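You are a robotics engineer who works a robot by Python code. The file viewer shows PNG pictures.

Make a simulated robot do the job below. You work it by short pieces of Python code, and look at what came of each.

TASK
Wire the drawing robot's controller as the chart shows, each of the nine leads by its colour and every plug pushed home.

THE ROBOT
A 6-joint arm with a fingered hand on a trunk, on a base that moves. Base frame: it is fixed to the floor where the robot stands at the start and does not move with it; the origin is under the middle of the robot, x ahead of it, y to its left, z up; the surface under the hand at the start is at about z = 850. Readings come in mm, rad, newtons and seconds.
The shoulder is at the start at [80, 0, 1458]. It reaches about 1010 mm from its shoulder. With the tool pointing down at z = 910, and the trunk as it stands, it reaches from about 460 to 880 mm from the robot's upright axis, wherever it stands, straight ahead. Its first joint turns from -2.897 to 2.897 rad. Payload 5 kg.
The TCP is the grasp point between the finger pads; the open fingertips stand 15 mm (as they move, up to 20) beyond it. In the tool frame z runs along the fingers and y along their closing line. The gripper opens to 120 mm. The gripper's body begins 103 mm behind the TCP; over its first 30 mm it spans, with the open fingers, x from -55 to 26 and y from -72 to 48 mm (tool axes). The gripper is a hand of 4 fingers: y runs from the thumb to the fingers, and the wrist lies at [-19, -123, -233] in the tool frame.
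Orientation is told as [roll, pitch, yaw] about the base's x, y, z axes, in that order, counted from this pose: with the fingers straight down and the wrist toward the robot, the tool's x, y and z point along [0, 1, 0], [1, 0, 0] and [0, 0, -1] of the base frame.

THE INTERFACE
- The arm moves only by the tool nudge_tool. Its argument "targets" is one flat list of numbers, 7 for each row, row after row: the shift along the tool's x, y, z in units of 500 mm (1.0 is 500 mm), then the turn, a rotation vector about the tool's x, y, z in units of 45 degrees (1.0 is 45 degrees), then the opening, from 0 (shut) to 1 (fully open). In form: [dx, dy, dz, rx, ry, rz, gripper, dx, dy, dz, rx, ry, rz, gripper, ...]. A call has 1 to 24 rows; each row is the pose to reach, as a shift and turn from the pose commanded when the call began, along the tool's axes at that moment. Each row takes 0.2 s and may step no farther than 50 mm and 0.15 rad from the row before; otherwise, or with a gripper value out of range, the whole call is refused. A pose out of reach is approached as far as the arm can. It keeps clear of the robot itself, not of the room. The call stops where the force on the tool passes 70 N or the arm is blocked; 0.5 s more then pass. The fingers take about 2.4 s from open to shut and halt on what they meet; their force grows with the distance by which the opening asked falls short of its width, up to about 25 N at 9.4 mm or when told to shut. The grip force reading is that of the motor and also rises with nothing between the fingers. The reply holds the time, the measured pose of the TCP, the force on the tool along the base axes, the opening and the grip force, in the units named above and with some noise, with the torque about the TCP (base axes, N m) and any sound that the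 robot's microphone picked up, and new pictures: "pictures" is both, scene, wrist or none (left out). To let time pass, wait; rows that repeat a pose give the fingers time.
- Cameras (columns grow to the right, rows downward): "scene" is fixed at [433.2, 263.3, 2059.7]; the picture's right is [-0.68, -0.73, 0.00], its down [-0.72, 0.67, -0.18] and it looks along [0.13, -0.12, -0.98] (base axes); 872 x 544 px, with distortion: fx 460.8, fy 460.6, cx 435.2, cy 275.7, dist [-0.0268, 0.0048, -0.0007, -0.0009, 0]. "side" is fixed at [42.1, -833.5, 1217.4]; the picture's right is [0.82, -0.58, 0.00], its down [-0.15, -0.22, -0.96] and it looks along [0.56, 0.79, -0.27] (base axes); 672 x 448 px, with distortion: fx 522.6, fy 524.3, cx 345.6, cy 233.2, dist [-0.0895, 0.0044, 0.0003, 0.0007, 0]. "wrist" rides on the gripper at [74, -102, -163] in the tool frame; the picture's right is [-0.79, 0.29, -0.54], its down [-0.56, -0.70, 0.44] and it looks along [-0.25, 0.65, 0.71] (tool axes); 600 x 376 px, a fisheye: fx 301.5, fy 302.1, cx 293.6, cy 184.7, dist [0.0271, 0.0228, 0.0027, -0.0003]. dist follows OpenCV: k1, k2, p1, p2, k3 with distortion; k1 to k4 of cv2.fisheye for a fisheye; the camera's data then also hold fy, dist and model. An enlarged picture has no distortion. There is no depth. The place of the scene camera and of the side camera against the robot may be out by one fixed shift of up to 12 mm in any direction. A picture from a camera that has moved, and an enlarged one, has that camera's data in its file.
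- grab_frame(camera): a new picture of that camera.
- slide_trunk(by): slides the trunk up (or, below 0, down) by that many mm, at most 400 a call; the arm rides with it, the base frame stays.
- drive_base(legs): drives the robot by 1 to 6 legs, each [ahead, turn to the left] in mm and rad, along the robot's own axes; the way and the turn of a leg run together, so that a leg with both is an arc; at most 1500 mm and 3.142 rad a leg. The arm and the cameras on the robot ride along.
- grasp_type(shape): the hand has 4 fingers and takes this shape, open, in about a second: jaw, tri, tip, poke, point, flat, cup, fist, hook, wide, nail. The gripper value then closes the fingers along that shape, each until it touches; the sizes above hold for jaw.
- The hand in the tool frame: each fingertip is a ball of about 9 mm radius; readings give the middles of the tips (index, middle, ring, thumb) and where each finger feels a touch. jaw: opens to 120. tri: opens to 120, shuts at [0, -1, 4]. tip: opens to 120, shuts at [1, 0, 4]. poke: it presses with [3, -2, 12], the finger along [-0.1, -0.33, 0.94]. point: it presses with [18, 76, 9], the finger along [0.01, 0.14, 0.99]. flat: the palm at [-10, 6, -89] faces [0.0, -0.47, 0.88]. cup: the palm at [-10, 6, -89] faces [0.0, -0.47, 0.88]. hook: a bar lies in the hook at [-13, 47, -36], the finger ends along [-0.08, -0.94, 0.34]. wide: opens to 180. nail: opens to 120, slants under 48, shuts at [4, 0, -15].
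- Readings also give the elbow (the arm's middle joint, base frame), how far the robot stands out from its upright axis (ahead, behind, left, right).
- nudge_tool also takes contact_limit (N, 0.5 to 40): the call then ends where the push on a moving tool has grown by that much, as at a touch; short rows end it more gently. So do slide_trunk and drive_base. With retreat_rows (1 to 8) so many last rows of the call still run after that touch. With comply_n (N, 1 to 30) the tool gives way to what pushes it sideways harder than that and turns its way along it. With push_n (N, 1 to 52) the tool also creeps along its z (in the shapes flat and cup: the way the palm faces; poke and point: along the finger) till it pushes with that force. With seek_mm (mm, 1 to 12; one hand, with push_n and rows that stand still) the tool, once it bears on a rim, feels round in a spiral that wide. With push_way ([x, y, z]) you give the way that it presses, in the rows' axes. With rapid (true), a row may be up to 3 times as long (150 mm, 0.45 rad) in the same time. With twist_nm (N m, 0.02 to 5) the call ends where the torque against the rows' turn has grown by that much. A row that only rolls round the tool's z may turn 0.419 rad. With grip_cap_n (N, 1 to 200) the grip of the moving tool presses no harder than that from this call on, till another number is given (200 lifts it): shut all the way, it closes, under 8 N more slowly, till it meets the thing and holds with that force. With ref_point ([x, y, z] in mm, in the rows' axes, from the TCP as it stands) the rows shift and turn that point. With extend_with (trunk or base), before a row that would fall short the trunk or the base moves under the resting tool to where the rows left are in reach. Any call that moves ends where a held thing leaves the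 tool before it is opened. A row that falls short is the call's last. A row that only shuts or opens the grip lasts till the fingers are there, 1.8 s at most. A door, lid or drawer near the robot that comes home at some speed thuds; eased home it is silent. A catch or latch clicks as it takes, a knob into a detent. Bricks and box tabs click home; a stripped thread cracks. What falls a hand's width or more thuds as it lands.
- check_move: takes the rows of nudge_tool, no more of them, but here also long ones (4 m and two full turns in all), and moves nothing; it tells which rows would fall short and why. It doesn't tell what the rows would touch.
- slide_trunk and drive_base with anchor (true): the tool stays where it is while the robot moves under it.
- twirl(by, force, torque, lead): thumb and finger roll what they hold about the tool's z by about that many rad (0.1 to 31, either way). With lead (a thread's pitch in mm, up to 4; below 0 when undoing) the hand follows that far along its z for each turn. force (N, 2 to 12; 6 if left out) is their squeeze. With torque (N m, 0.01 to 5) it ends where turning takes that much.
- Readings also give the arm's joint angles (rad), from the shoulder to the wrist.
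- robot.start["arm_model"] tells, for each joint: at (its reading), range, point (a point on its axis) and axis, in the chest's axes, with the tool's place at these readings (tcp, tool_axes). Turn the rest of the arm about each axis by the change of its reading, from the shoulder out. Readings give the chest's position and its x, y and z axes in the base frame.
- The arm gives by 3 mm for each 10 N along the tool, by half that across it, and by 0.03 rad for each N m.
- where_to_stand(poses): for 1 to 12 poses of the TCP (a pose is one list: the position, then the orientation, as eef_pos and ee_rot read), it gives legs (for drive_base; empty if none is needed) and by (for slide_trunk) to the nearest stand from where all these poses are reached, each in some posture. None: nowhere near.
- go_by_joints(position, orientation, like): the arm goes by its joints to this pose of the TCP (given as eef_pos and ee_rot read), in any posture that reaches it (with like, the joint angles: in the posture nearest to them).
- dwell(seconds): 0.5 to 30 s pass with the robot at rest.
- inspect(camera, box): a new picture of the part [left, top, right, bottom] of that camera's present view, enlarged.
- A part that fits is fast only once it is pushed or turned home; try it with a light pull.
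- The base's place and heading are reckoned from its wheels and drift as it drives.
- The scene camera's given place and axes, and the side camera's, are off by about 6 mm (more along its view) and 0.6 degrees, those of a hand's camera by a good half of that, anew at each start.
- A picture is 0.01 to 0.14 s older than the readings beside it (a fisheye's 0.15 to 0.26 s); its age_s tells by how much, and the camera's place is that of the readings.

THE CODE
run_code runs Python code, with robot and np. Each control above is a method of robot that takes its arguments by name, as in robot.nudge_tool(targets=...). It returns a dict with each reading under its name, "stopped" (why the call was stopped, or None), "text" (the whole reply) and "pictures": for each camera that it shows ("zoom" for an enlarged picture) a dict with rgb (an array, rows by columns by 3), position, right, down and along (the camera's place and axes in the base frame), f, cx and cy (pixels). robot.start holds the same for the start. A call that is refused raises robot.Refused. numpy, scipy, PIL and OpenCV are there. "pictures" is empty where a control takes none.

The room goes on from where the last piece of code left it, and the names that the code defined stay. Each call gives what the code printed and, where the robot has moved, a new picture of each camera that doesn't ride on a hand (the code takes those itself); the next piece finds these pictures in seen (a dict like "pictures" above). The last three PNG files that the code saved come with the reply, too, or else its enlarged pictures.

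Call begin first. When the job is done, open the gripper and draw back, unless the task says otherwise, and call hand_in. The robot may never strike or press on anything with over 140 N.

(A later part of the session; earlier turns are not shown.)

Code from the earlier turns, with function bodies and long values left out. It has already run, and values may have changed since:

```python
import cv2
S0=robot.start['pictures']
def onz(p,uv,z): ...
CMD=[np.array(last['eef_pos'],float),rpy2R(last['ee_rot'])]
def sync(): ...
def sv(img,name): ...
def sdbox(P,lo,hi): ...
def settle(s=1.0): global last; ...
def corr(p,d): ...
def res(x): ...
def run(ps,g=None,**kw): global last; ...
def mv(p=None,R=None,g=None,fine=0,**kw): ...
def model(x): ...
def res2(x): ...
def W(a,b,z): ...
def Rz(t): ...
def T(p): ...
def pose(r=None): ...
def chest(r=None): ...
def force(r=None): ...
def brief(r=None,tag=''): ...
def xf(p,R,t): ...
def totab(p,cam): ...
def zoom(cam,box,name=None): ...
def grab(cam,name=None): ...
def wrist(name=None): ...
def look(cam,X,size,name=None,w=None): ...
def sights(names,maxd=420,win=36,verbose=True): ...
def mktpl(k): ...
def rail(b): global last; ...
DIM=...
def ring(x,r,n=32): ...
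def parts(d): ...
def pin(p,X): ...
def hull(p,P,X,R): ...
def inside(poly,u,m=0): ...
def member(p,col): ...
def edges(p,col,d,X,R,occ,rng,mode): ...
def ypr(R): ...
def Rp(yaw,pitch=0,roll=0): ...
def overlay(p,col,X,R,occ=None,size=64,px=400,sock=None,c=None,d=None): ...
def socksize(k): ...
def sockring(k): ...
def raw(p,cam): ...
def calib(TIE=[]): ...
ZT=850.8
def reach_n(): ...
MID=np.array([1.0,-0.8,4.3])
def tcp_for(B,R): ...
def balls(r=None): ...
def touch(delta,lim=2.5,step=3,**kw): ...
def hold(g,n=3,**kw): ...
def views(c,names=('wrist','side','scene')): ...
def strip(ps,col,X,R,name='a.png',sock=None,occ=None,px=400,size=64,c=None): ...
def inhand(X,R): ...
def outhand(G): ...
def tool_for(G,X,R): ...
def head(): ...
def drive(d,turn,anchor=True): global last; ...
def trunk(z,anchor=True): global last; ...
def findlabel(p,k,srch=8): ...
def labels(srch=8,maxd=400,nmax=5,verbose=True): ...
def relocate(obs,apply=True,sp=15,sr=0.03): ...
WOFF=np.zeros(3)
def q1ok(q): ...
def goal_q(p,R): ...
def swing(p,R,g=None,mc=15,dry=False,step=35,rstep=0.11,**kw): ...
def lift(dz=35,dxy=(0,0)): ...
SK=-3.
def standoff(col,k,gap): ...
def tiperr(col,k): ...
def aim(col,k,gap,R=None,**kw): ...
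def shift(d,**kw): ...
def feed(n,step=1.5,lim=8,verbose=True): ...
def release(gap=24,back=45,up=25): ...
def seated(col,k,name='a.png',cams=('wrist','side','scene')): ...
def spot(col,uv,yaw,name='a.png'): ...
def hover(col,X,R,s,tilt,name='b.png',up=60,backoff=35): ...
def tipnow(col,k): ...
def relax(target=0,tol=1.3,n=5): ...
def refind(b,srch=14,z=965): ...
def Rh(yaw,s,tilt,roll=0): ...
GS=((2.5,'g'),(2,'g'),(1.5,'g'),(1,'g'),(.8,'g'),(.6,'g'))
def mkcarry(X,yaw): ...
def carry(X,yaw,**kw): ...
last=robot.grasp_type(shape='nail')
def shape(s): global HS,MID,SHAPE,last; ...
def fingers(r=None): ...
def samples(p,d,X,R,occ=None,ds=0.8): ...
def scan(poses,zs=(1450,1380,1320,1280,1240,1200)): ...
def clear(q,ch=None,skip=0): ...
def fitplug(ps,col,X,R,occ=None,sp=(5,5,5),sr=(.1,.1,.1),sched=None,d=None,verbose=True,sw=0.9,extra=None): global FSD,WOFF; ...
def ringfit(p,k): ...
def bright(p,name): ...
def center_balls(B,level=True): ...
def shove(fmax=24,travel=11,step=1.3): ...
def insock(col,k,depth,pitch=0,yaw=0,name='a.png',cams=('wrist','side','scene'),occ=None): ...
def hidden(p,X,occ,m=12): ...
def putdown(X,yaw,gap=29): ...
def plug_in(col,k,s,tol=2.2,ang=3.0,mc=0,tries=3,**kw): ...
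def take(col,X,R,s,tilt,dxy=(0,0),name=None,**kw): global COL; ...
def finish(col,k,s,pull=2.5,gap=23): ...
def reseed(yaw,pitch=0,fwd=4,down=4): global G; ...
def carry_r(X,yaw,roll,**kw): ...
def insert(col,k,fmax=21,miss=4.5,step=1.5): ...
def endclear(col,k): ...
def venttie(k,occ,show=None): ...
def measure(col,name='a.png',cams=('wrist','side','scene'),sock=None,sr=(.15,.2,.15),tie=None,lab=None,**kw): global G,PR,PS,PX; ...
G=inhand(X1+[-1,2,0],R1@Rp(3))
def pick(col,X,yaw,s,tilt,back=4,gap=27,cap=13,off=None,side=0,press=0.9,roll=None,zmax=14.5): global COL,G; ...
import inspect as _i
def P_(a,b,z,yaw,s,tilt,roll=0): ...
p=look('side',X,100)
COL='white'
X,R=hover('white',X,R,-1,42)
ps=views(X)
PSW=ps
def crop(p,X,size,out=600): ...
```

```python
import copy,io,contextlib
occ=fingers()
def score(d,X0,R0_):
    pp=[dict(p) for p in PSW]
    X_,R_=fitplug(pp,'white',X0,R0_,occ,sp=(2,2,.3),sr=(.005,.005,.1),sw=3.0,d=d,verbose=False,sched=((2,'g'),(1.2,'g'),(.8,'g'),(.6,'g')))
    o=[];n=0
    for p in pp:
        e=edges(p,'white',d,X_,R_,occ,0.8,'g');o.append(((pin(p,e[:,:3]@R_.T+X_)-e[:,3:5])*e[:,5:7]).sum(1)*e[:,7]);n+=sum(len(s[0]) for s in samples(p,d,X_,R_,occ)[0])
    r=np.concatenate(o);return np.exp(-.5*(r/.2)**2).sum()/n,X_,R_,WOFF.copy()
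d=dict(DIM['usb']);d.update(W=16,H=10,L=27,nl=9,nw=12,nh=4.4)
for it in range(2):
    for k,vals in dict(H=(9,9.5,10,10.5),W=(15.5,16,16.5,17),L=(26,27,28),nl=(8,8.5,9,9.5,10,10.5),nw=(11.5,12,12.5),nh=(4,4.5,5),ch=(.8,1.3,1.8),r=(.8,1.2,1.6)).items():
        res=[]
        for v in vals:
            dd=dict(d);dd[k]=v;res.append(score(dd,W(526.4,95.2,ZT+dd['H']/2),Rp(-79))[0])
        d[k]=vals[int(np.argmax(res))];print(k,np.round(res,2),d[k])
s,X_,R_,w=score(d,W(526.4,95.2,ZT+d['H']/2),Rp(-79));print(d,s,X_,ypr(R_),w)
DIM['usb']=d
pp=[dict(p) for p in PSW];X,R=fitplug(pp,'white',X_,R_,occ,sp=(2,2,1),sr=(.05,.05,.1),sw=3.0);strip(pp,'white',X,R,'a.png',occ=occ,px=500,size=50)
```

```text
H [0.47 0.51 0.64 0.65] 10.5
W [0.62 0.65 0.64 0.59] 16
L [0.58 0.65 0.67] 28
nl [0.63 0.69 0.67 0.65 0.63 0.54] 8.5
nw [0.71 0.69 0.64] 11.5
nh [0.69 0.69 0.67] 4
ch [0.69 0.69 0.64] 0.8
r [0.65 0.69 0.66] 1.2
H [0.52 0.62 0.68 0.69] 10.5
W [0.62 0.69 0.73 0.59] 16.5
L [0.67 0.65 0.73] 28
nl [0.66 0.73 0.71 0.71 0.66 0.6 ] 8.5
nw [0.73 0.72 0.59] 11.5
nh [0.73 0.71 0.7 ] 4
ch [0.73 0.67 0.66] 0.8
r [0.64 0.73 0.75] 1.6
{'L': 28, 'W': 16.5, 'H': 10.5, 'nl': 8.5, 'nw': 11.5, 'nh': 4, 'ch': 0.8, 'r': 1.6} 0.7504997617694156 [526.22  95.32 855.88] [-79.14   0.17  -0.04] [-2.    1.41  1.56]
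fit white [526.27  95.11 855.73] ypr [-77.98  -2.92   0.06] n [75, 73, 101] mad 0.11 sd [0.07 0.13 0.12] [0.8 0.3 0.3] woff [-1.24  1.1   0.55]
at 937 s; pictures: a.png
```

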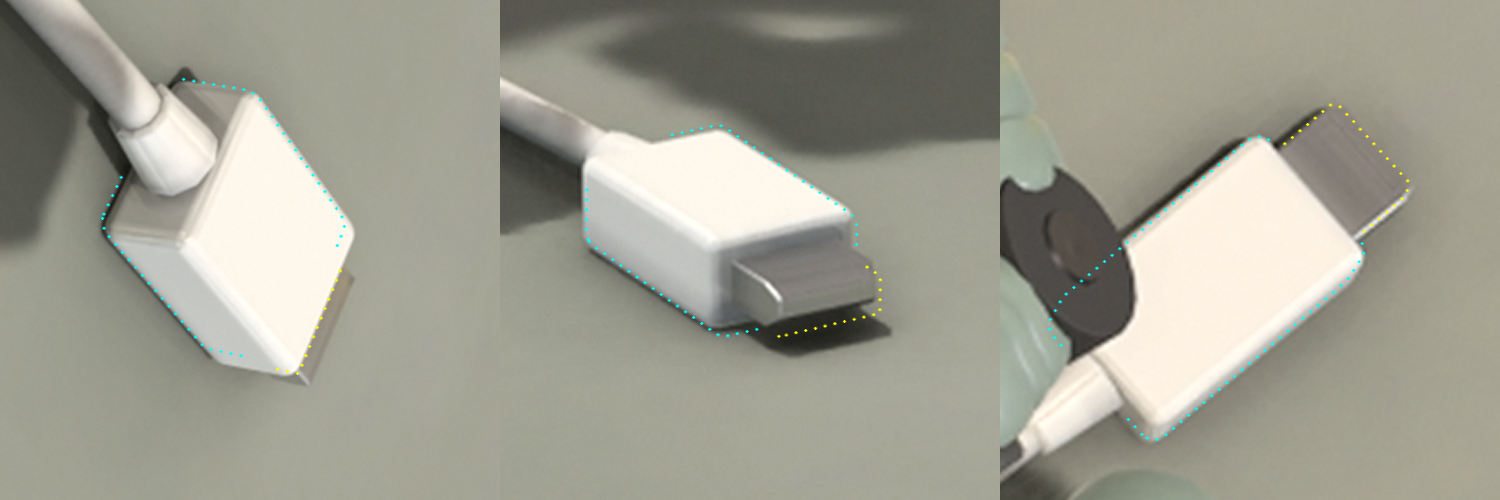

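```python
from scipy.ndimage import gaussian_filter
_member0=globals().get('_member0',member)
def member(p,col):
    if col!='white': return _member0(p,col)
    if 'fl' not in p: _member0(p,'red')
    if 'mw' not in p:
        im=gaussian_filter(np.asarray(p['rgb']).astype(np.float32),(1.2,1.2,0));L=im.mean(-1);top=im[L>=np.percentile(L,99.3)];ref=np.median(top,0)
        n=im/ref;Ln=n.mean(-1);gr=(n[...,1]-(n[...,0]+n[...,2])/2)/(Ln+.05)
        p['mw']=np.clip((0.045-gr)/0.035,0,1)*np.clip((Ln-0.25)/0.3,0,1)
    return p['mw']
sv(np.hstack([crop(dict(p,rgb=(255*member(p,'white')).astype(np.uint8)[...,None].repeat(3,2)),X,50,400) for p in PSW]),'a.png')
```

```text
at 937 s; pictures: a.png
```

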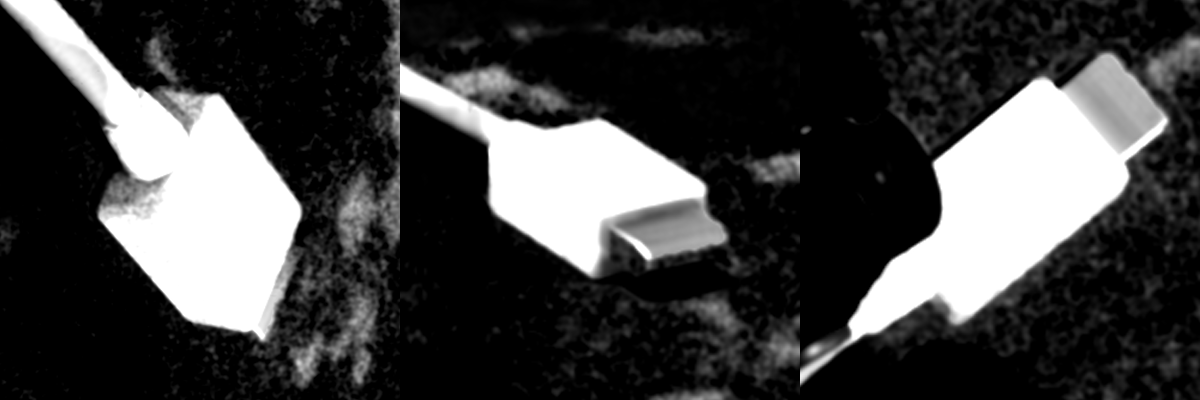

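```python
WM=((4,'m'),(3,'m'),(2,'m'),(1,'m'),(.6,'g'),(.5,'g'))
def score(d,X0,R0_):
    pp=[dict(p) for p in PSW]
    X_,R_=fitplug(pp,'white',X0,R0_,occ,sp=(2,2,.3),sr=(.005,.005,.1),sw=3.0,d=d,verbose=False,sched=WM[1:])
    o=[];n=0
    for p in pp:
        e=edges(p,'white',d,X_,R_,occ,0.6,'g');o.append(((pin(p,e[:,:3]@R_.T+X_)-e[:,3:5])*e[:,5:7]).sum(1)*e[:,7]);n+=sum(len(s[0]) for s in samples(p,d,X_,R_,occ)[0])
    r=np.concatenate(o);return np.exp(-.5*(r/.15)**2).sum()/n,X_,R_,WOFF.copy()
d=dict(L=28,W=16,H=10,nl=9,nw=12,nh=4,ch=1.3,r=1.2)
for it in range(2):
    for k,vals in dict(H=(9,9.5,10,10.5),W=(15.5,16,16.5,17),L=(27,28,29),nl=(8,8.5,9,9.5),nw=(11.5,12,12.5),nh=(3.5,4,4.5,5),ch=(.8,1.3,1.8),r=(.8,1.2,1.6)).items():
        res=[]
        for v in vals:
            dd=dict(d);dd[k]=v;res.append(score(dd,W(526.4,95.2,ZT+dd['H']/2),Rp(-79))[0])
        d[k]=vals[int(np.argmax(res))];print(k,np.round(res,2),d[k])
s,X_,R_,w=score(d,W(526.4,95.2,ZT+d['H']/2),Rp(-79));print(d,s,X_,ypr(R_),w)
DIM['usb']=d
pp=[dict(p) for p in PSW];X,R=fitplug(pp,'white',X_,R_,occ,sp=(2,2,1),sr=(.05,.05,.1),sw=3.0,sched=WM);strip(pp,'white',X,R,'a.png',occ=occ,px=500,size=50)
```

```text
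H [0.43 0.53 0.59 0.62] 10.5
W [0.55 0.62 0.66 0.6 ] 16.5
L [0.69 0.66 0.63] 27
nl [0.62 0.66 0.69 0.68] 9
nw [0.69 0.69 0.66] 12
nh [0.7  0.69 0.68 0.65] 3.5
ch [0.68 0.7  0.67] 1.3
r [0.64 0.7  0.7 ] 1.6
H [0.47 0.6  0.7  0.7 ] 10.5
W [0.52 0.65 0.7  0.71] 17
L [0.71 0.68 0.64] 27
nl [0.62 0.62 0.71 0.71] 9.5
nw [0.7  0.71 0.67] 12
nh [0.71 0.68 0.64 0.59] 3.5
ch [0.68 0.71 0.69] 1.3
r [0.54 0.63 0.71] 1.6
{'L': 27, 'W': 17, 'H': 10.5, 'nl': 9.5, 'nw': 12, 'nh': 3.5, 'ch': 1.3, 'r': 1.6} 0.7146730936296558 [526.23  95.49 855.93] [-79.44   0.03  -0.03] [ 0.16 -2.62 -0.62]
fit white [526.24  95.55 855.85] ypr [-79.41   0.15  -0.5 ] n [86, 82, 101] mad 0.06 sd [0.07 0.11 0.1 ] [0.7 0.3 0.3] woff [ 0.1  -2.58 -0.47] 
at 937 s; pictures: a.png
```

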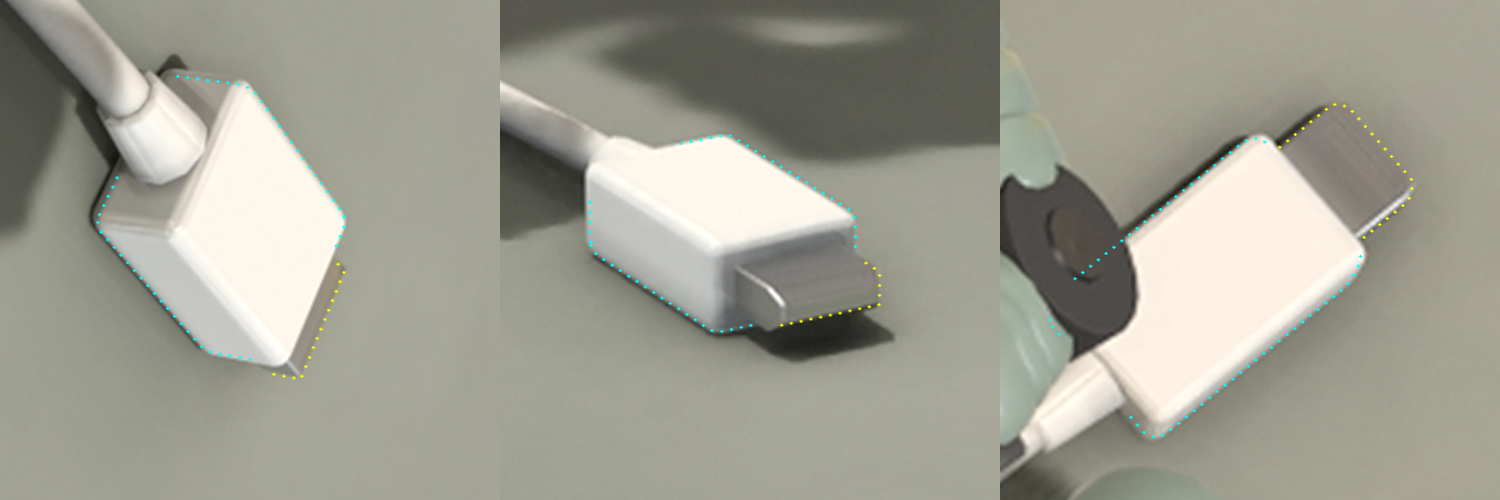

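```python
DIM['usb']=dict(L=28,W=16.8,H=10.4,nl=9,nw=12,nh=4.3,ch=1.4,r=1.4)
def down_at(col,X,yaw,s,tilt,back=4,gap=24,off=None,roll=None,side=0,press=1.0):
    global COL,PICK;COL=col
    roll=(4 if s<0 else 0) if roll is None else roll
    off=WOFF if off is None else np.array(off,float);Rt=Rh(yaw+SK,s,tilt,roll);h=Rp(yaw)[:,0]
    B=np.array(X)+off-h*back+Rp(yaw)[:,1]*side;B[2]=ZT+12
    mv(tcp_for(B+[0,0,30],Rt),Rt,gap/120,mc=0,step=25)
    mv(tcp_for(B+[0,0,8],Rt),Rt,fine=2,mc=-3,step=12)
    touch([0,0,-13],2.5,step=2)
    if press: shift([0,0,-press])
    PICK=(np.array(X)+off*[1,1,0],yaw)
    print('down',*balls(),'want',B[:2],force(),last.get('touch'))
def rollby(deg,yaw,dz=0):
    Rr=cv2.Rodrigues(Rp(yaw)[:,0]*np.radians(deg))[0];m=CMD[0]+CMD[1]@MID
    run([(m+Rr@(CMD[0]-m)+[0,0,dz],Rr@CMD[1])]*3);print('  roll',deg,*balls(),force(),last.get('touch'))
def level_press(yaw,s,fz=4.5,n=6):
    for i in range(n):
        t=last.get('touch') or [None]*4;ti,tt=t[0] is not None,t[3] is not None;f=force()[2]
        if ti and tt and f>fz-1: break
        dz=float(np.clip((f-fz)*0.3,-.8,.8))
        # positive roll raises the left side; thumb is on the left for s=+1
        dr=0 if ti==tt else (1.5 if (tt==(s>0)) else -1.5)
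        rollby(dr,yaw,dz-(0.5 if dr else 0))
def close_on(cap=13):
    global G
    hold(0.0,1,grip_cap_n=cap);hold(0.0,4);print('shut',*balls(),'gap',last['finger_gap'],last['gripper_force'],force(),last.get('touch'))
    G=inhand(PICK[0],Rp(PICK[1]))
down_at('white',X,ypr(R)[0],-1,42,back=3,gap=25,off=[0,-1,0],roll=4)
level_press(ypr(R)[0],-1)
ps=views(X);sv(np.hstack([overlay(p,'white',X,R,px=500,size=64) for p in ps]),'a.png')
```

```text
>> stopped in row 7: the force on the tool changed by as much as was asked; the commanded pose now lies on the row's line, as far along as the tool got
down [546.72  98.17 862.35] [503.16  91.69 861.43] want [525.69  97.5 ] [0.36 0.55 2.82] [None, None, None, [3.7, -25.7, 15.5]]
  roll -1.5 [546.12  99.53 860.63] [502.34  93.64 861.71] [ 0.6  -0.37  3.3 ] [None, None, None, [2.7, -26.5, 15.2]]
  roll -1.5 [546.83  99.24 860.63] [502.35  93.64 862.21] [ 0.33 -0.27  3.84] [[5.1, 22.8, 16.2], None, None, [4.1, -27.2, 15.8]]
at 945 s; pictures: scene, side, a.png
```

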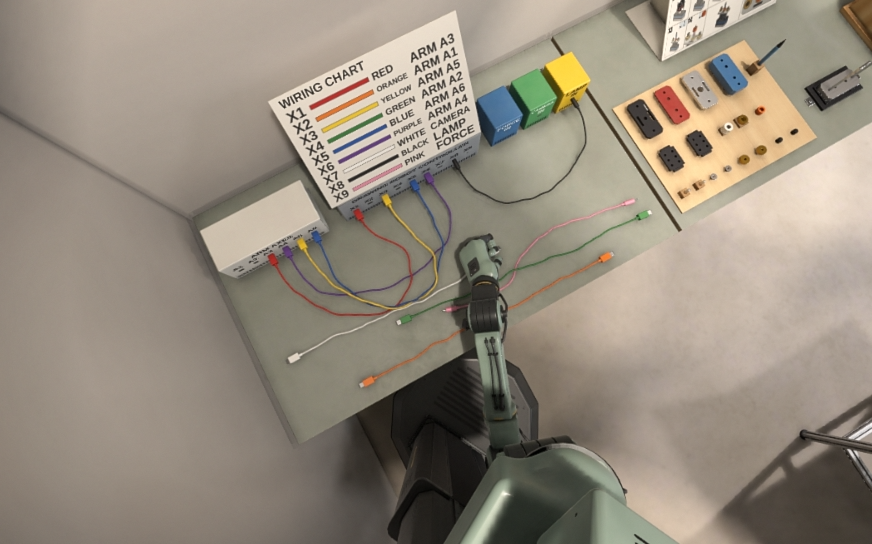

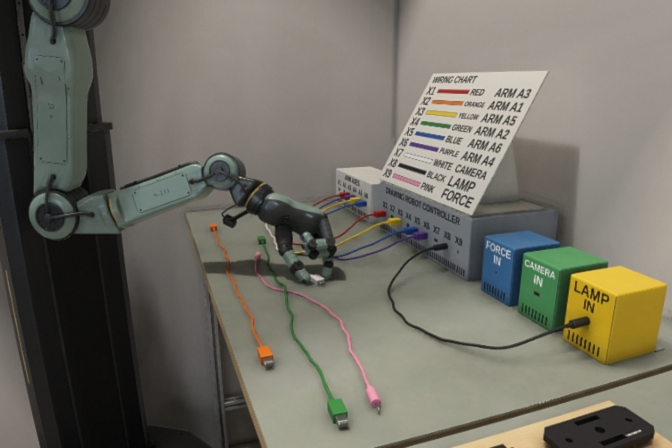

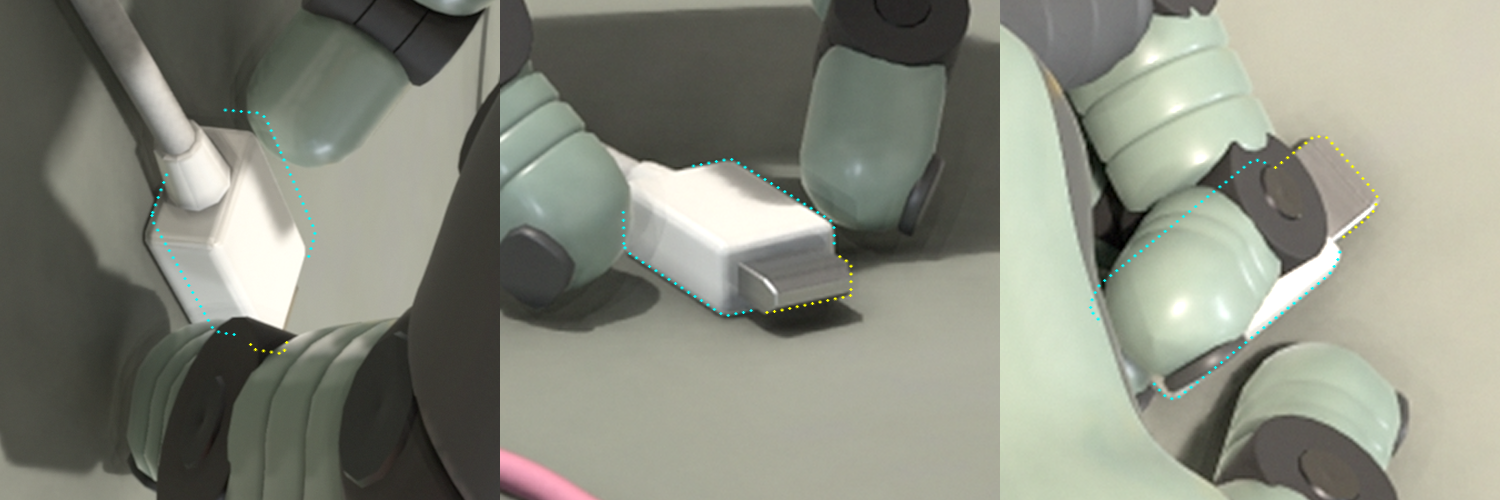

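```python
close_on(12);measure('white',sched=WM[1:],name='a.png')
p,Rt=pose();mv(p+[0,0,10],Rt,step=3,mc=-20);settle(.6);brief();print(last.get('touch'))
measure('white',sched=WM[1:],name='b.png');
```

```text
shut [542.42  99.65 859.73] [510.63  95.71 861.54] gap 10.3 12.3 [1.39 0.08 4.45] [[1.0, 11.4, 7.9], None, None, [2.8, -7.7, 4.9]]
fit white [528.32  95.67 856.06] ypr [-78.8   -0.3   -3.33] n [44, 54, 39] mad 0.07 sd [0.15 0.13 0.12] [0.8 0.4 0.6] woff [-0.49 -0.2  -0.41] 
  moved in hand [-0.72  2.25  0.22] [-3.33  0.28  0.62]  pinch at [-2.35 -1.63  4.47]
 t=949 p [524.69  97.5  872.7 ] F [-0.28 -0.1  -0.48] gap 9.1 gf 5.3 q [-0.74 -0.25  2.18 -0.24 -1.01 -0.69] 
[[2.7, 9.1, 6.7], None, None, [2.1, -8.0, 5.9]]
fit white [527.45  98.65 861.52] ypr [-81.21   0.71   1.06] n [25, 60, 10] mad 0.09 sd [0.18 0.39 0.17] [1.3 0.4 0.8] woff [3.1  0.96 2.95] 
  moved in hand [-4.61  1.03 -3.21] [ 4.53 -1.19 -2.44]  pinch at [ 3.21 -3.57  6.46]
at 949 s; pictures: scene, side, a.png, b.png
```

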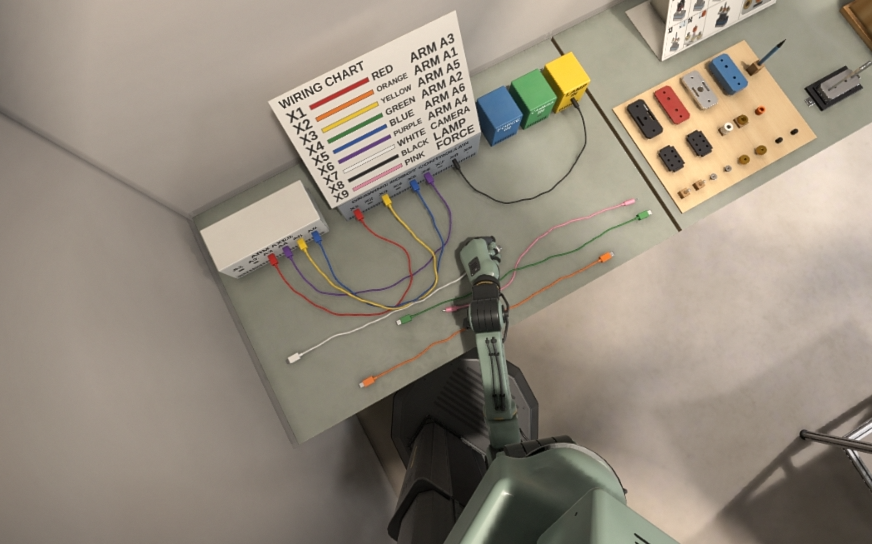

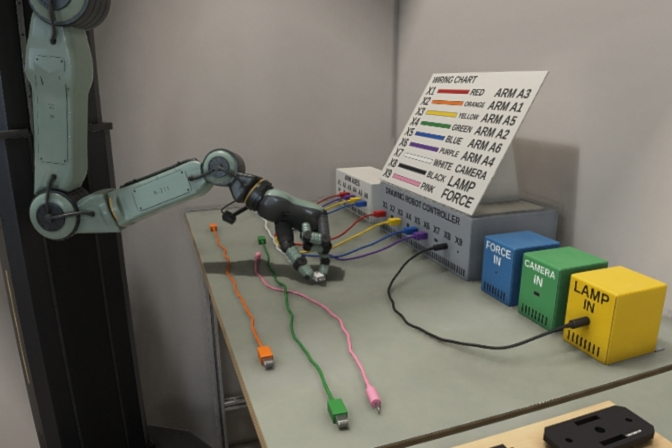

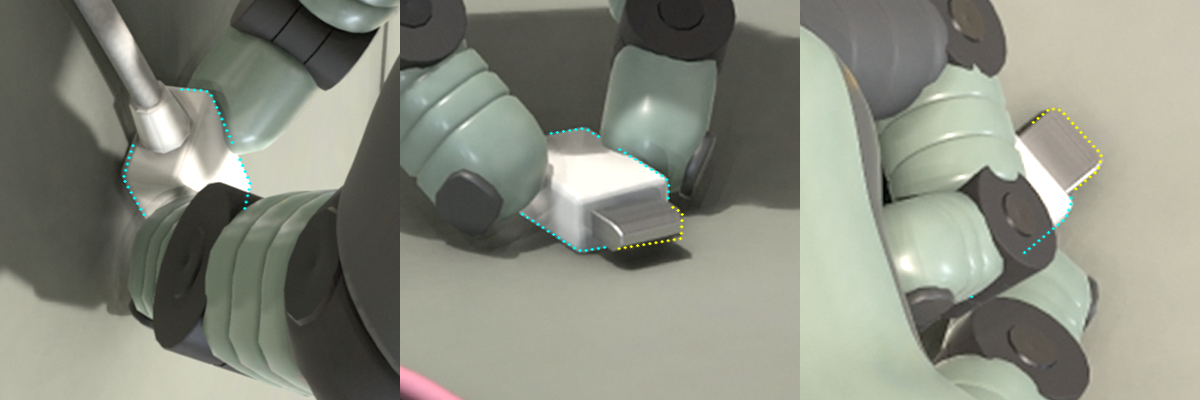

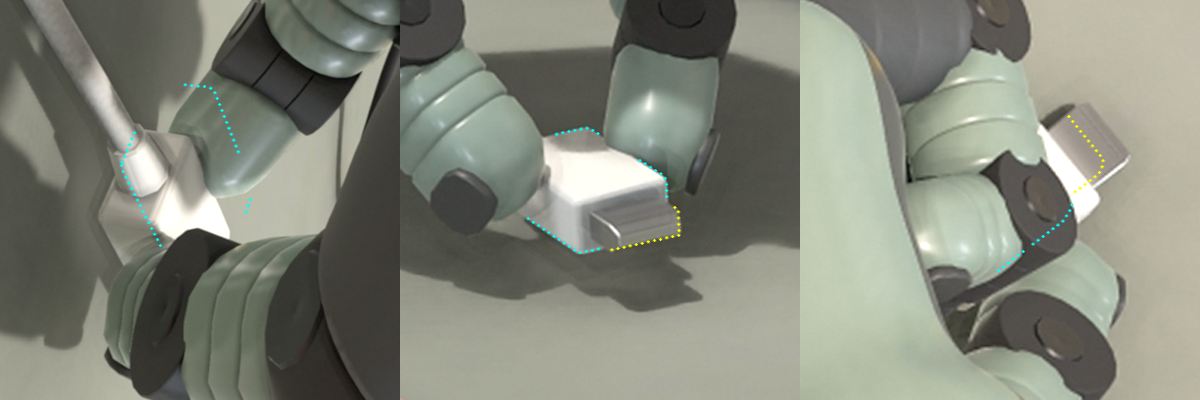

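```python
touch([0,0,-12],2,step=2);brief();hold(25/120,1);hold(25/120,1);p,Rt=pose();mv(p+[0,0,25],Rt,step=6,mc=-20)
scan([P_(527,99,861,-79,-1,t,r) for t,r in ((52,2),(56,2),(60,2))],zs=(1380,1420,1450))
scan([P_(772,112,905,0,-1,t,2) for t in (52,56,60)],zs=(1380,1420,1450))
print(last['fingertips'])
ps=views(W(528,96,856));occ=fingers();X,R=fitplug(ps,'white',W(528,96,856),Rp(-79),occ,sp=(3,3,.3),sr=(.02,.02,.1),sw=2.0,sched=WM);strip(ps,'white',X,R,'a.png',occ=occ)
```

```text
>> stopped in row 6: the force on the tool changed by as much as was asked; the commanded pose now lies on the row's line, as far along as the tool got
 t=951 p [525.09  97.92 866.1 ] F [0.61 0.06 0.7 ] gap 11.2 gf 6.7 q [-0.74 -0.26  2.16 -0.25 -0.99 -0.68] STOP: stopped in row 6: the force on the tool changed by as much as was asked; the commanded pose now lies on the row's line, as far along as the tool got
1380 [-0.85 -0.3   2.1  -0.52 -0.83 -0.52](23.5, 'table', 5) [-0.89 -0.32  2.07 -0.65 -0.79 -0.44](15.7, 'table', 15) [-0.93 -0.32  2.04 -0.79 -0.77 -0.35](3.1, 'table', 15)
1420 [-0.85 -0.31  1.99 -0.59 -0.73 -0.43](23.5, 'table', 5) [-0.89 -0.32  1.96 -0.73 -0.7  -0.33](15.7, 'table', 15) [-0.93 -0.32  1.92 -0.89 -0.69 -0.22](3.1, 'table', 15)
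1450 [-0.85 -0.31  1.9  -0.65 -0.66 -0.35](23.5, 'table', 5) [-0.89 -0.31  1.87 -0.81 -0.64 -0.23](15.7, 'table', 15) [-0.93 -0.31  1.83 -0.97 -0.64 -0.11](3.1, 'table', 15)
1380 [-0.48  0.47  1.29  1.04 -1.45 -2.39](16.0, 'chart', 8) [-0.47  0.45  1.3   1.09 -1.41 -2.45](19.8, 'chart', 8) [-0.46  0.42  1.3   1.14 -1.38 -2.53](23.7, 'chart', 8)
1420 [-0.48  0.47  1.18  1.05 -1.39 -2.49](16.0, 'chart', 8) [-0.47  0.44  1.18  1.11 -1.36 -2.56](19.8, 'chart', 8) [-0.46  0.42  1.18  1.16 -1.33 -2.64](23.7, 'chart', 8)
1450 [-0.48  0.48  1.08  1.07 -1.35 -2.57](15.9, 'chart', 8) [-0.47  0.45  1.08  1.13 -1.32 -2.65](19.8, 'chart', 8) [-0.46  0.43  1.07  1.19 -1.29 -2.73](23.7, 'chart', 8)
[[1.1, 21.1, 5.0], [-12.9, -5.3, -54.7], [-33.5, -8.0, -66.2], [0.1, -22.6, 4.0]]
fit white [526.15  95.4  855.84] ypr [-79.25  -0.08  -1.38] n [88, 82, 35] mad 0.06 sd [0.09 0.17 0.1 ] [0.6 0.3 0.3] woff [-0.36 -2.06 -0.96]
at 954 s; pictures: scene, side, a.png
```

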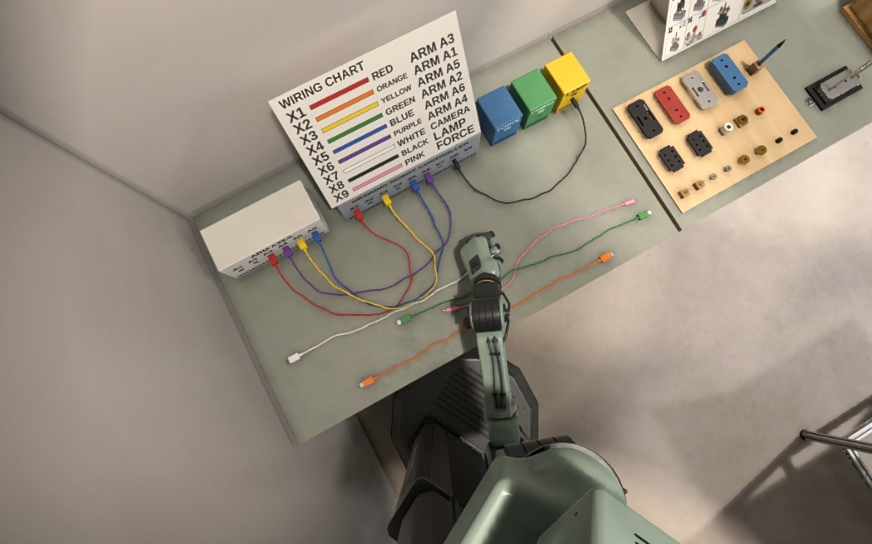

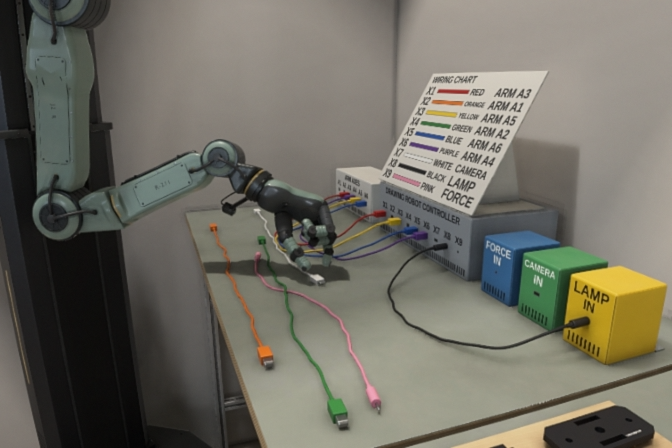

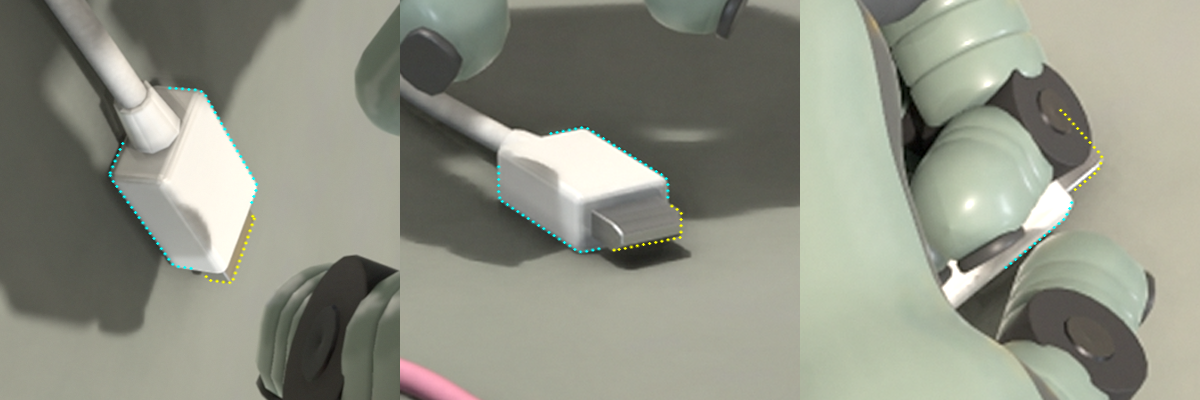

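```python
down_at('white',X,ypr(R)[0],-1,55,back=3,gap=23,off=[0,-0.5,0],roll=1)
level_press(ypr(R)[0],-1,fz=5.5)
close_on(12);measure('white',sched=WM[1:],name='a.png')
p,Rt=pose();mv(p+[0,0,10],Rt,step=3,mc=-20);settle(1.0);brief();print(last.get('touch'))
measure('white',sched=WM,name='b.png');
```

```text
>> stopped in row 7: the force on the tool changed by as much as was asked; the commanded pose now lies on the row's line, as far along as the tool got
down [543.46  99.84 857.74] [510.19  96.33 859.78] want [525.59  97.85] [ 1.1  -0.08  2.3 ] [[5.0, 17.0, 13.5], None, None, [2.6, -10.3, 4.0]]
  >> stopped in row 3: the held thing left the tool; the commanded pose is now the measured one
  roll 0 [549.76  97.8  859.54] [504.47  92.94 861.14] [0.6  1.47 4.62] [[4.1, 24.7, 16.0], None, None, [3.3, -25.8, 15.9]]
shut [540.44  97.37 859.21] [509.86  93.15 861.8 ] gap 11.7 12.2 [ 1.09 -0.61  2.72] [[2.3, 10.1, 8.3], None, None, [0.4, -8.8, 3.1]]
fit white [525.96  95.9  856.44] ypr [-77.71  -1.17  -6.6 ] n [42, 54, 44] mad 0.10 sd [0.17 0.17 0.13] [0.6 0.3 0.7] woff [-0.63 -0.78 -0.26] 
  moved in hand [-1.02  0.    0.6 ] [-6.61  1.08  1.6 ]  pinch at [ 0.37 -1.39  3.94]
 t=967 p [526.1   99.54 871.8 ] F [ 0.01 -0.07 -0.19] gap 11.0 gf 5.3 q [-0.88 -0.31  2.1  -0.6  -0.84 -0.49] 
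[[2.2, 7.6, 6.6], None, None, [1.0, -8.9, 4.0]]
fit white [525.58  95.96 864.56] ypr [-81.33  -0.18  -2.46] n [39, 55, 57] mad 0.06 sd [0.16 0.12 0.13] [0.6 0.4 0.7] woff [-1.06 -1.05  0.44] 
  moved in hand [ 0.92 -1.02 -0.67] [ 4.34 -0.82 -3.75]  pinch at [-0.79 -0.05  3.03]
at 967 s; pictures: scene, side, a.png, b.png
```

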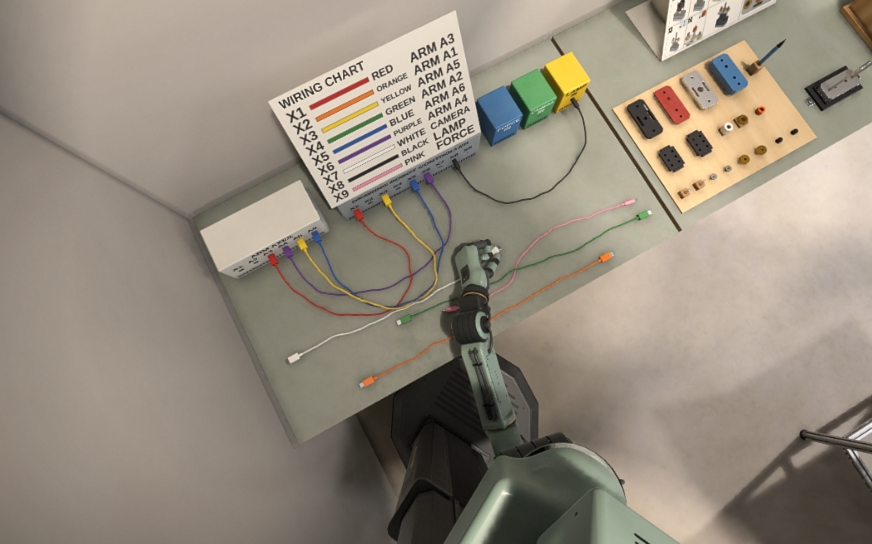

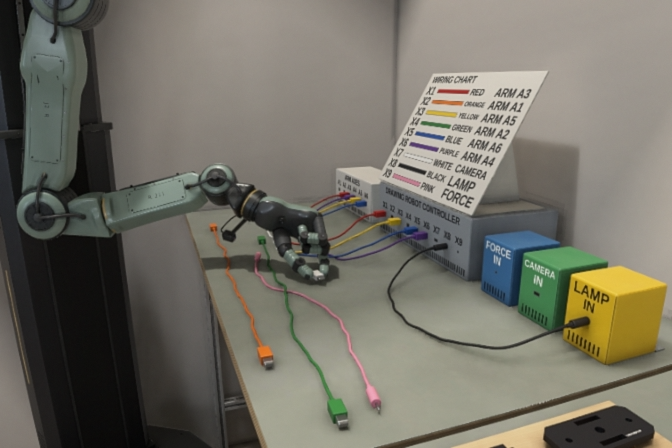

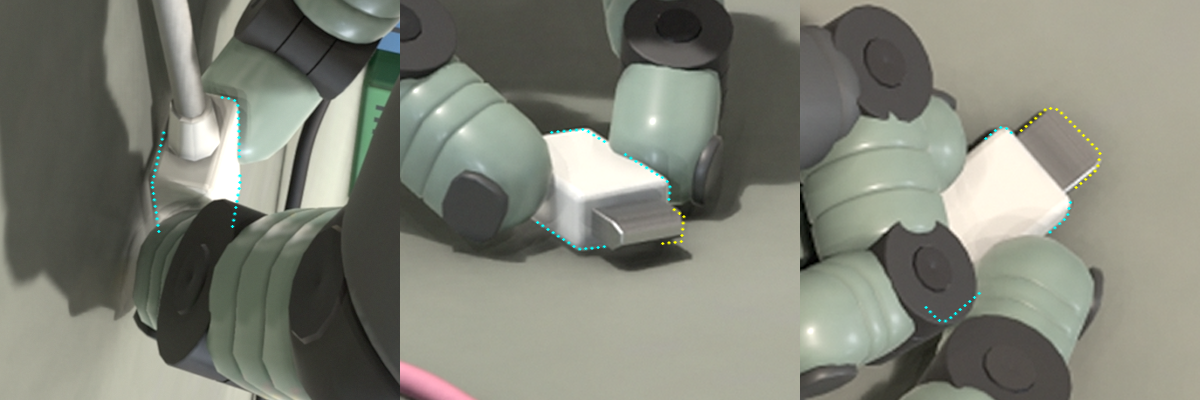

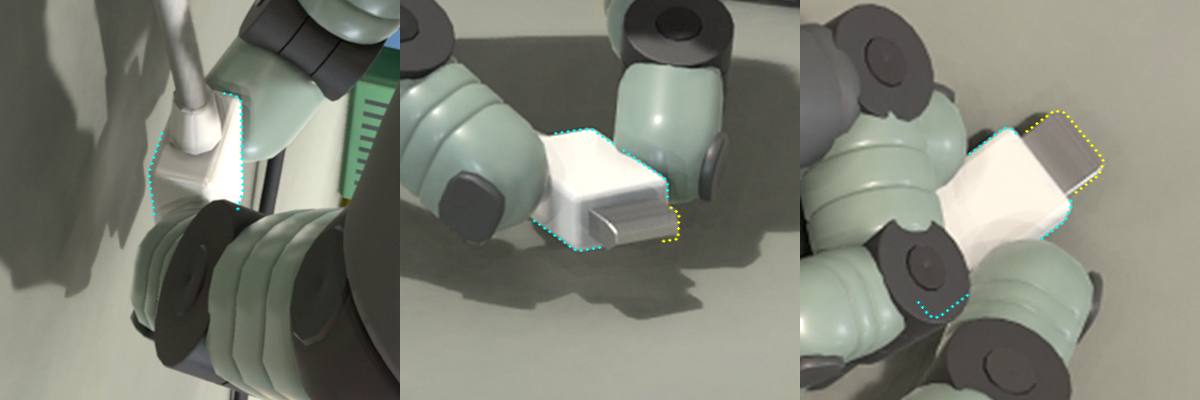

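```python
scan([mkcarry(W(548,b,868),-88) for b in (0,-150,-230,-280)],zs=(1380,))
for b in (40,-30,-100):
    carry(W(545,b,868),-86,mc=-20,step=12)
    if last['finger_gap']<4: break
measure('white',sched=WM,name='b.png');
```

```text
1380 [-0.65 -0.16  1.97 -0.5  -0.76 -0.59](25.8, 'table', 15) [-0.3   0.05  1.75 -0.03 -0.66 -1.09](25.8, 'table', 15) [-0.18  0.2   1.57  0.16 -0.63 -1.3 ](25.8, 'table', 15) [-0.12  0.3   1.42  0.27 -0.6  -1.42](25.9, 'table', 15)
 t=968 p [545.41  41.47 876.2 ] F [ 0.3  -0.33  0.1 ] gap 11.0 gf 5.3 q [-0.74 -0.21  2.02 -0.55 -0.78 -0.53] 
 t=970 p [545.54 -26.14 873.4 ] F [ 0.22 -0.04 -0.4 ] gap 9.2 gf 5.6 q [-0.54 -0.14  1.95 -0.31 -0.71 -0.79] 
 t=972 p [546.37 -94.8  875.9 ] F [ 0.35 -0.53 -0.3 ] gap 9.2 gf 5.5 q [-0.38 -0.04  1.86 -0.08 -0.68 -1.03] 
fit white [546.01 -98.06 868.08] ypr [-85.11   0.44  -0.12] n [43, 71, 56] mad 0.05 sd [0.1  0.11 0.11] [0.6 0.3 0.4] woff [-1.22 -1.07 -0.  ] 
  moved in hand [-0.22  0.17 -0.54] [-0.12 -0.68  1.02]  pinch at [ 0.05 -0.45  3.88]
at 972 s; pictures: scene, side, b.png
```

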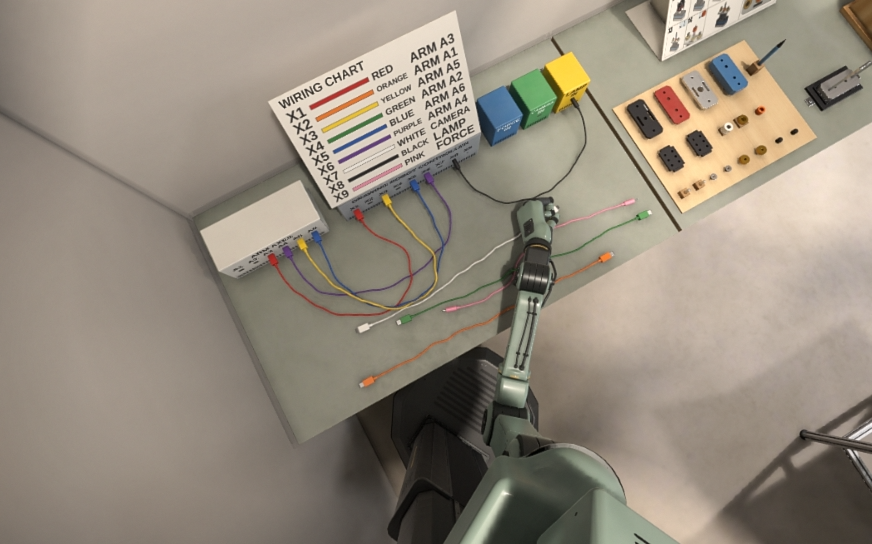

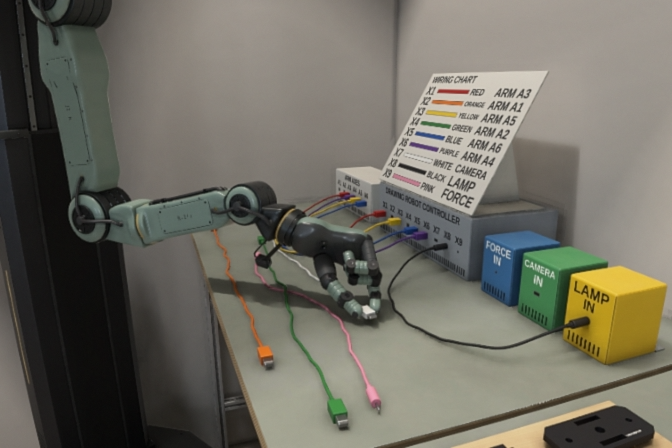

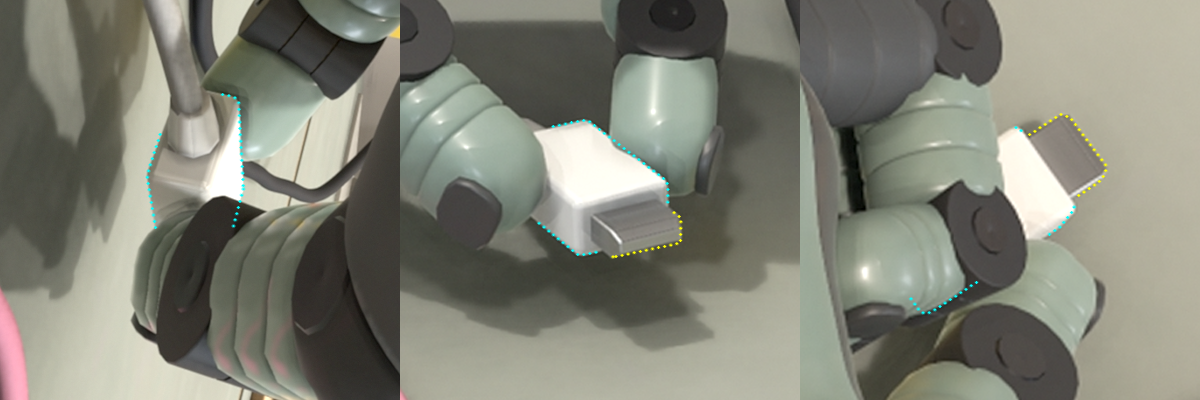

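```python
for b in (-170,-240,-305):
    carry(W(548,b,868),-88,mc=-20,step=12)
    if last['finger_gap']<4: break
measure('white',sched=WM,name=None)
hold(0,4,grip_cap_n=25);settle(3);brief();print(last.get('touch'))
measure('white',sched=WM,name='b.png')
look('scene',W(510,280,855),330,'a.png');
```

```text
t=974 p [ 545.7  -167.49  877.4 ] F [ 0.3  -0.33 -1.1 ] gap 9.2 gf 5.5 q [-0.27  0.09  1.72  0.   -0.67 -1.12] 
 t=976 p [ 550.93 -239.41  876.2 ] F [-0.88  0.59 -0.7 ] gap 9.2 gf 5.0 q [-0.17  0.23  1.53  0.16 -0.64 -1.29] 
 t=978 p [ 547.02 -300.13  874.5 ] F [-0.55 -0.25 -0.2 ] gap 11.4 gf 5.5 q [-0.09  0.35  1.35  0.3  -0.59 -1.44] 
fit white [ 547.58 -304.69  867.49] ypr [-90.67  -0.19  -1.38] n [43, 76, 9] mad 0.06 sd [0.22 0.31 0.23] [0.6 0.3 0.7] woff [-0.19  0.18 -1.46] 
  moved in hand [1.43 0.99 0.84] [-1.56  0.09 -2.73]  pinch at [-2.35 -1.48  2.76]
 t=982 p [ 547.09 -300.    874.2 ] F [-0.11 -0.03 -0.23] gap 11.8 gf 11.3 q [-0.09  0.35  1.35  0.3  -0.59 -1.44] 
[[2.1, 8.4, 4.9], None, None, [0.4, -8.7, 2.1]]
fit white [ 547.89 -304.02  867.3 ] ypr [-91.2   -0.    -0.99] n [42, 71, 4] mad 0.05 sd [0.29 0.45 0.32] [0.6 0.4 0.7] woff [-0.29  0.08 -1.14] 
  moved in hand [-0.55  0.23  0.11] [ 0.39 -0.17 -0.52]  pinch at [-1.79 -2.1   3.13]
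at 982 s; pictures: scene, side, b.png, a.png
```

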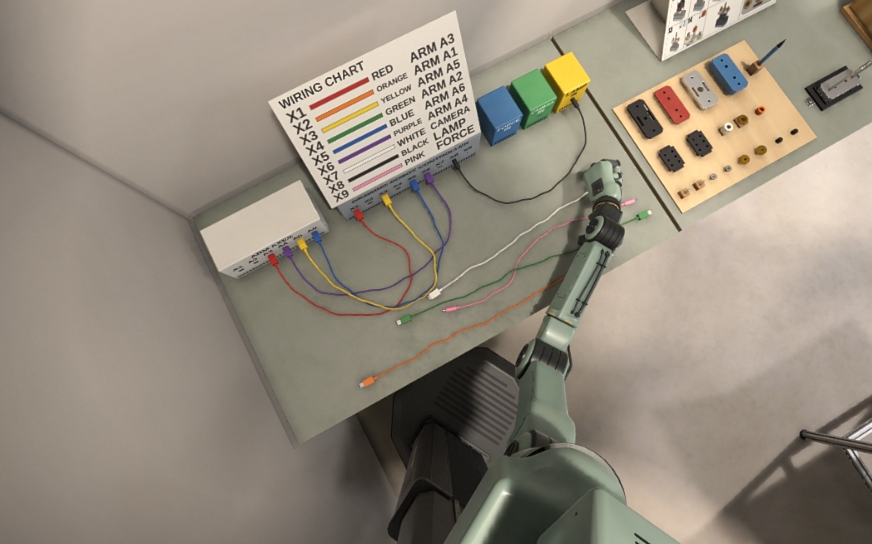

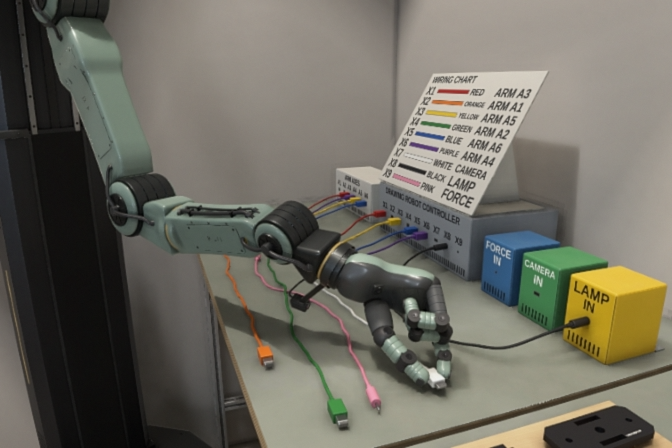

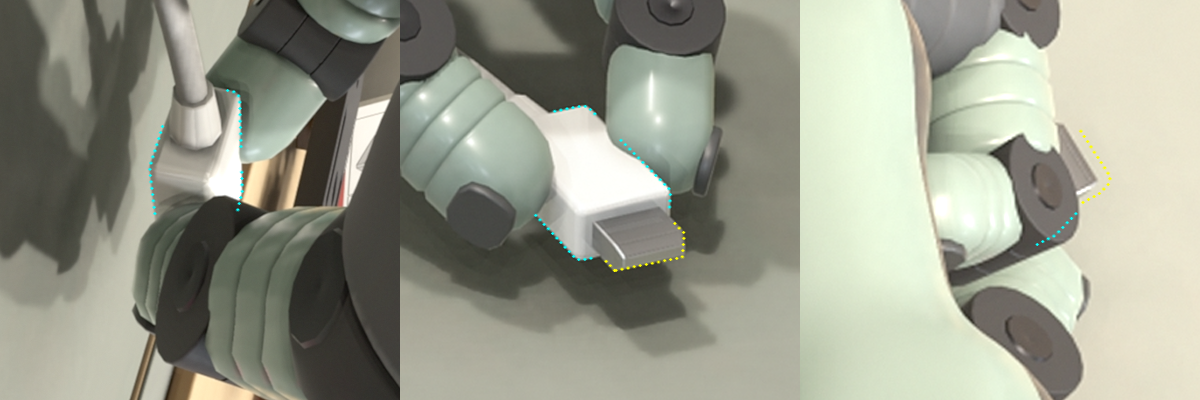

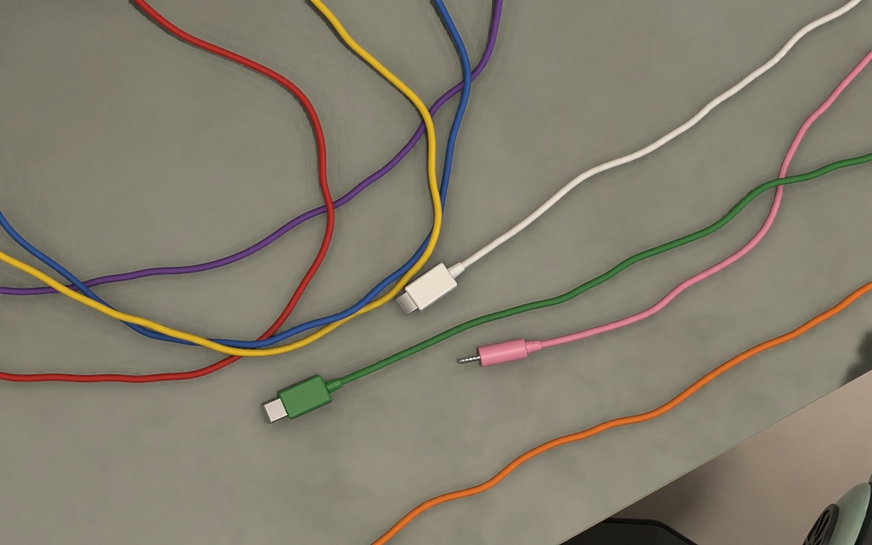

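```python
carry(W(556,-345,882),-88,mc=-20,step=10);carry(W(575,-388,895),-82,mc=5,step=10)
carry(W(600,-365,885),-60,mc=-20,step=8);carry(W(615,-335,872),-50,mc=-20,step=8)
putdown((615,-335),-50,gap=27)
p,Rt=pose();mv(p+[-30,40,40],Rt)
look('scene',W(520,220,855),330,'a.png');
```

```text
t=983 p [ 553.64 -341.12  887.9 ] F [ 0.39 -0.31 -0.3 ] gap 11.8 gf 10.9 q [-0.04  0.46  1.22  0.49 -0.6  -1.64] 
 t=985 p [ 575.23 -382.73  902.2 ] F [ 0.    1.14 -0.1 ] gap 11.6 gf 11.7 q [ 0.01  0.63  0.97  0.74 -0.62 -1.93] 
 t=987 p [ 597.72 -362.05  895.4 ] F [ 0.1   0.03 -0.6 ] gap 11.5 gf 11.2 q [ 0.08  0.79  0.65  1.14 -0.91 -2.51] 
 t=989 p [ 611.14 -331.19  876.9 ] F [-0.55 -0.25 -1.  ] gap 11.2 gf 11.1 q [ 0.08  0.86  0.44  1.23 -1.02 -2.73] 
  >> out of reach, approached as far as the arm can: row 5 (row 5: the arm is stretched; short by 3.0 mm and 0.0 rad)
Traceback (most recent call last):
  File "code130", line 3, in <module>
    putdown((615,-335),-50,gap=27)
    ~~~~~~~^^^^^^^^^^^^^^^^^^^^^^^
  File "code76", line 3, in putdown
    mv(*mkcarry(W(X[0],X[1],ZT+19),yaw),mc=-20,step=10,rstep=.06);touch([0,0,-16],2,step=2);brief()
                                                                  ~~~~~^^^^^^^^^^^^^^^^^^^^
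  File "code29", line 8, in touch
    sync();p0=CMD[0].copy();run(path(p0,CMD[1],p0+np.array(delta,float),CMD[1],step),contact_limit=lim,**kw);return last['stopped']
                            ~~~^^^^^^^^^^^^^^^^^^^^^^^^^^^^^^^^^^^^^^^^^^^^^^^^^^^^^^^^^^^^^^^^^^^^^^^^^^^^^
  File "code19", line 15, in run
    sync();raise RuntimeError('fell short')
           ^^^^^^^^^^^^^^^^^^^^^^^^^^^^^^^^
RuntimeError: fell short
at 992 s; pictures: scene, side
```

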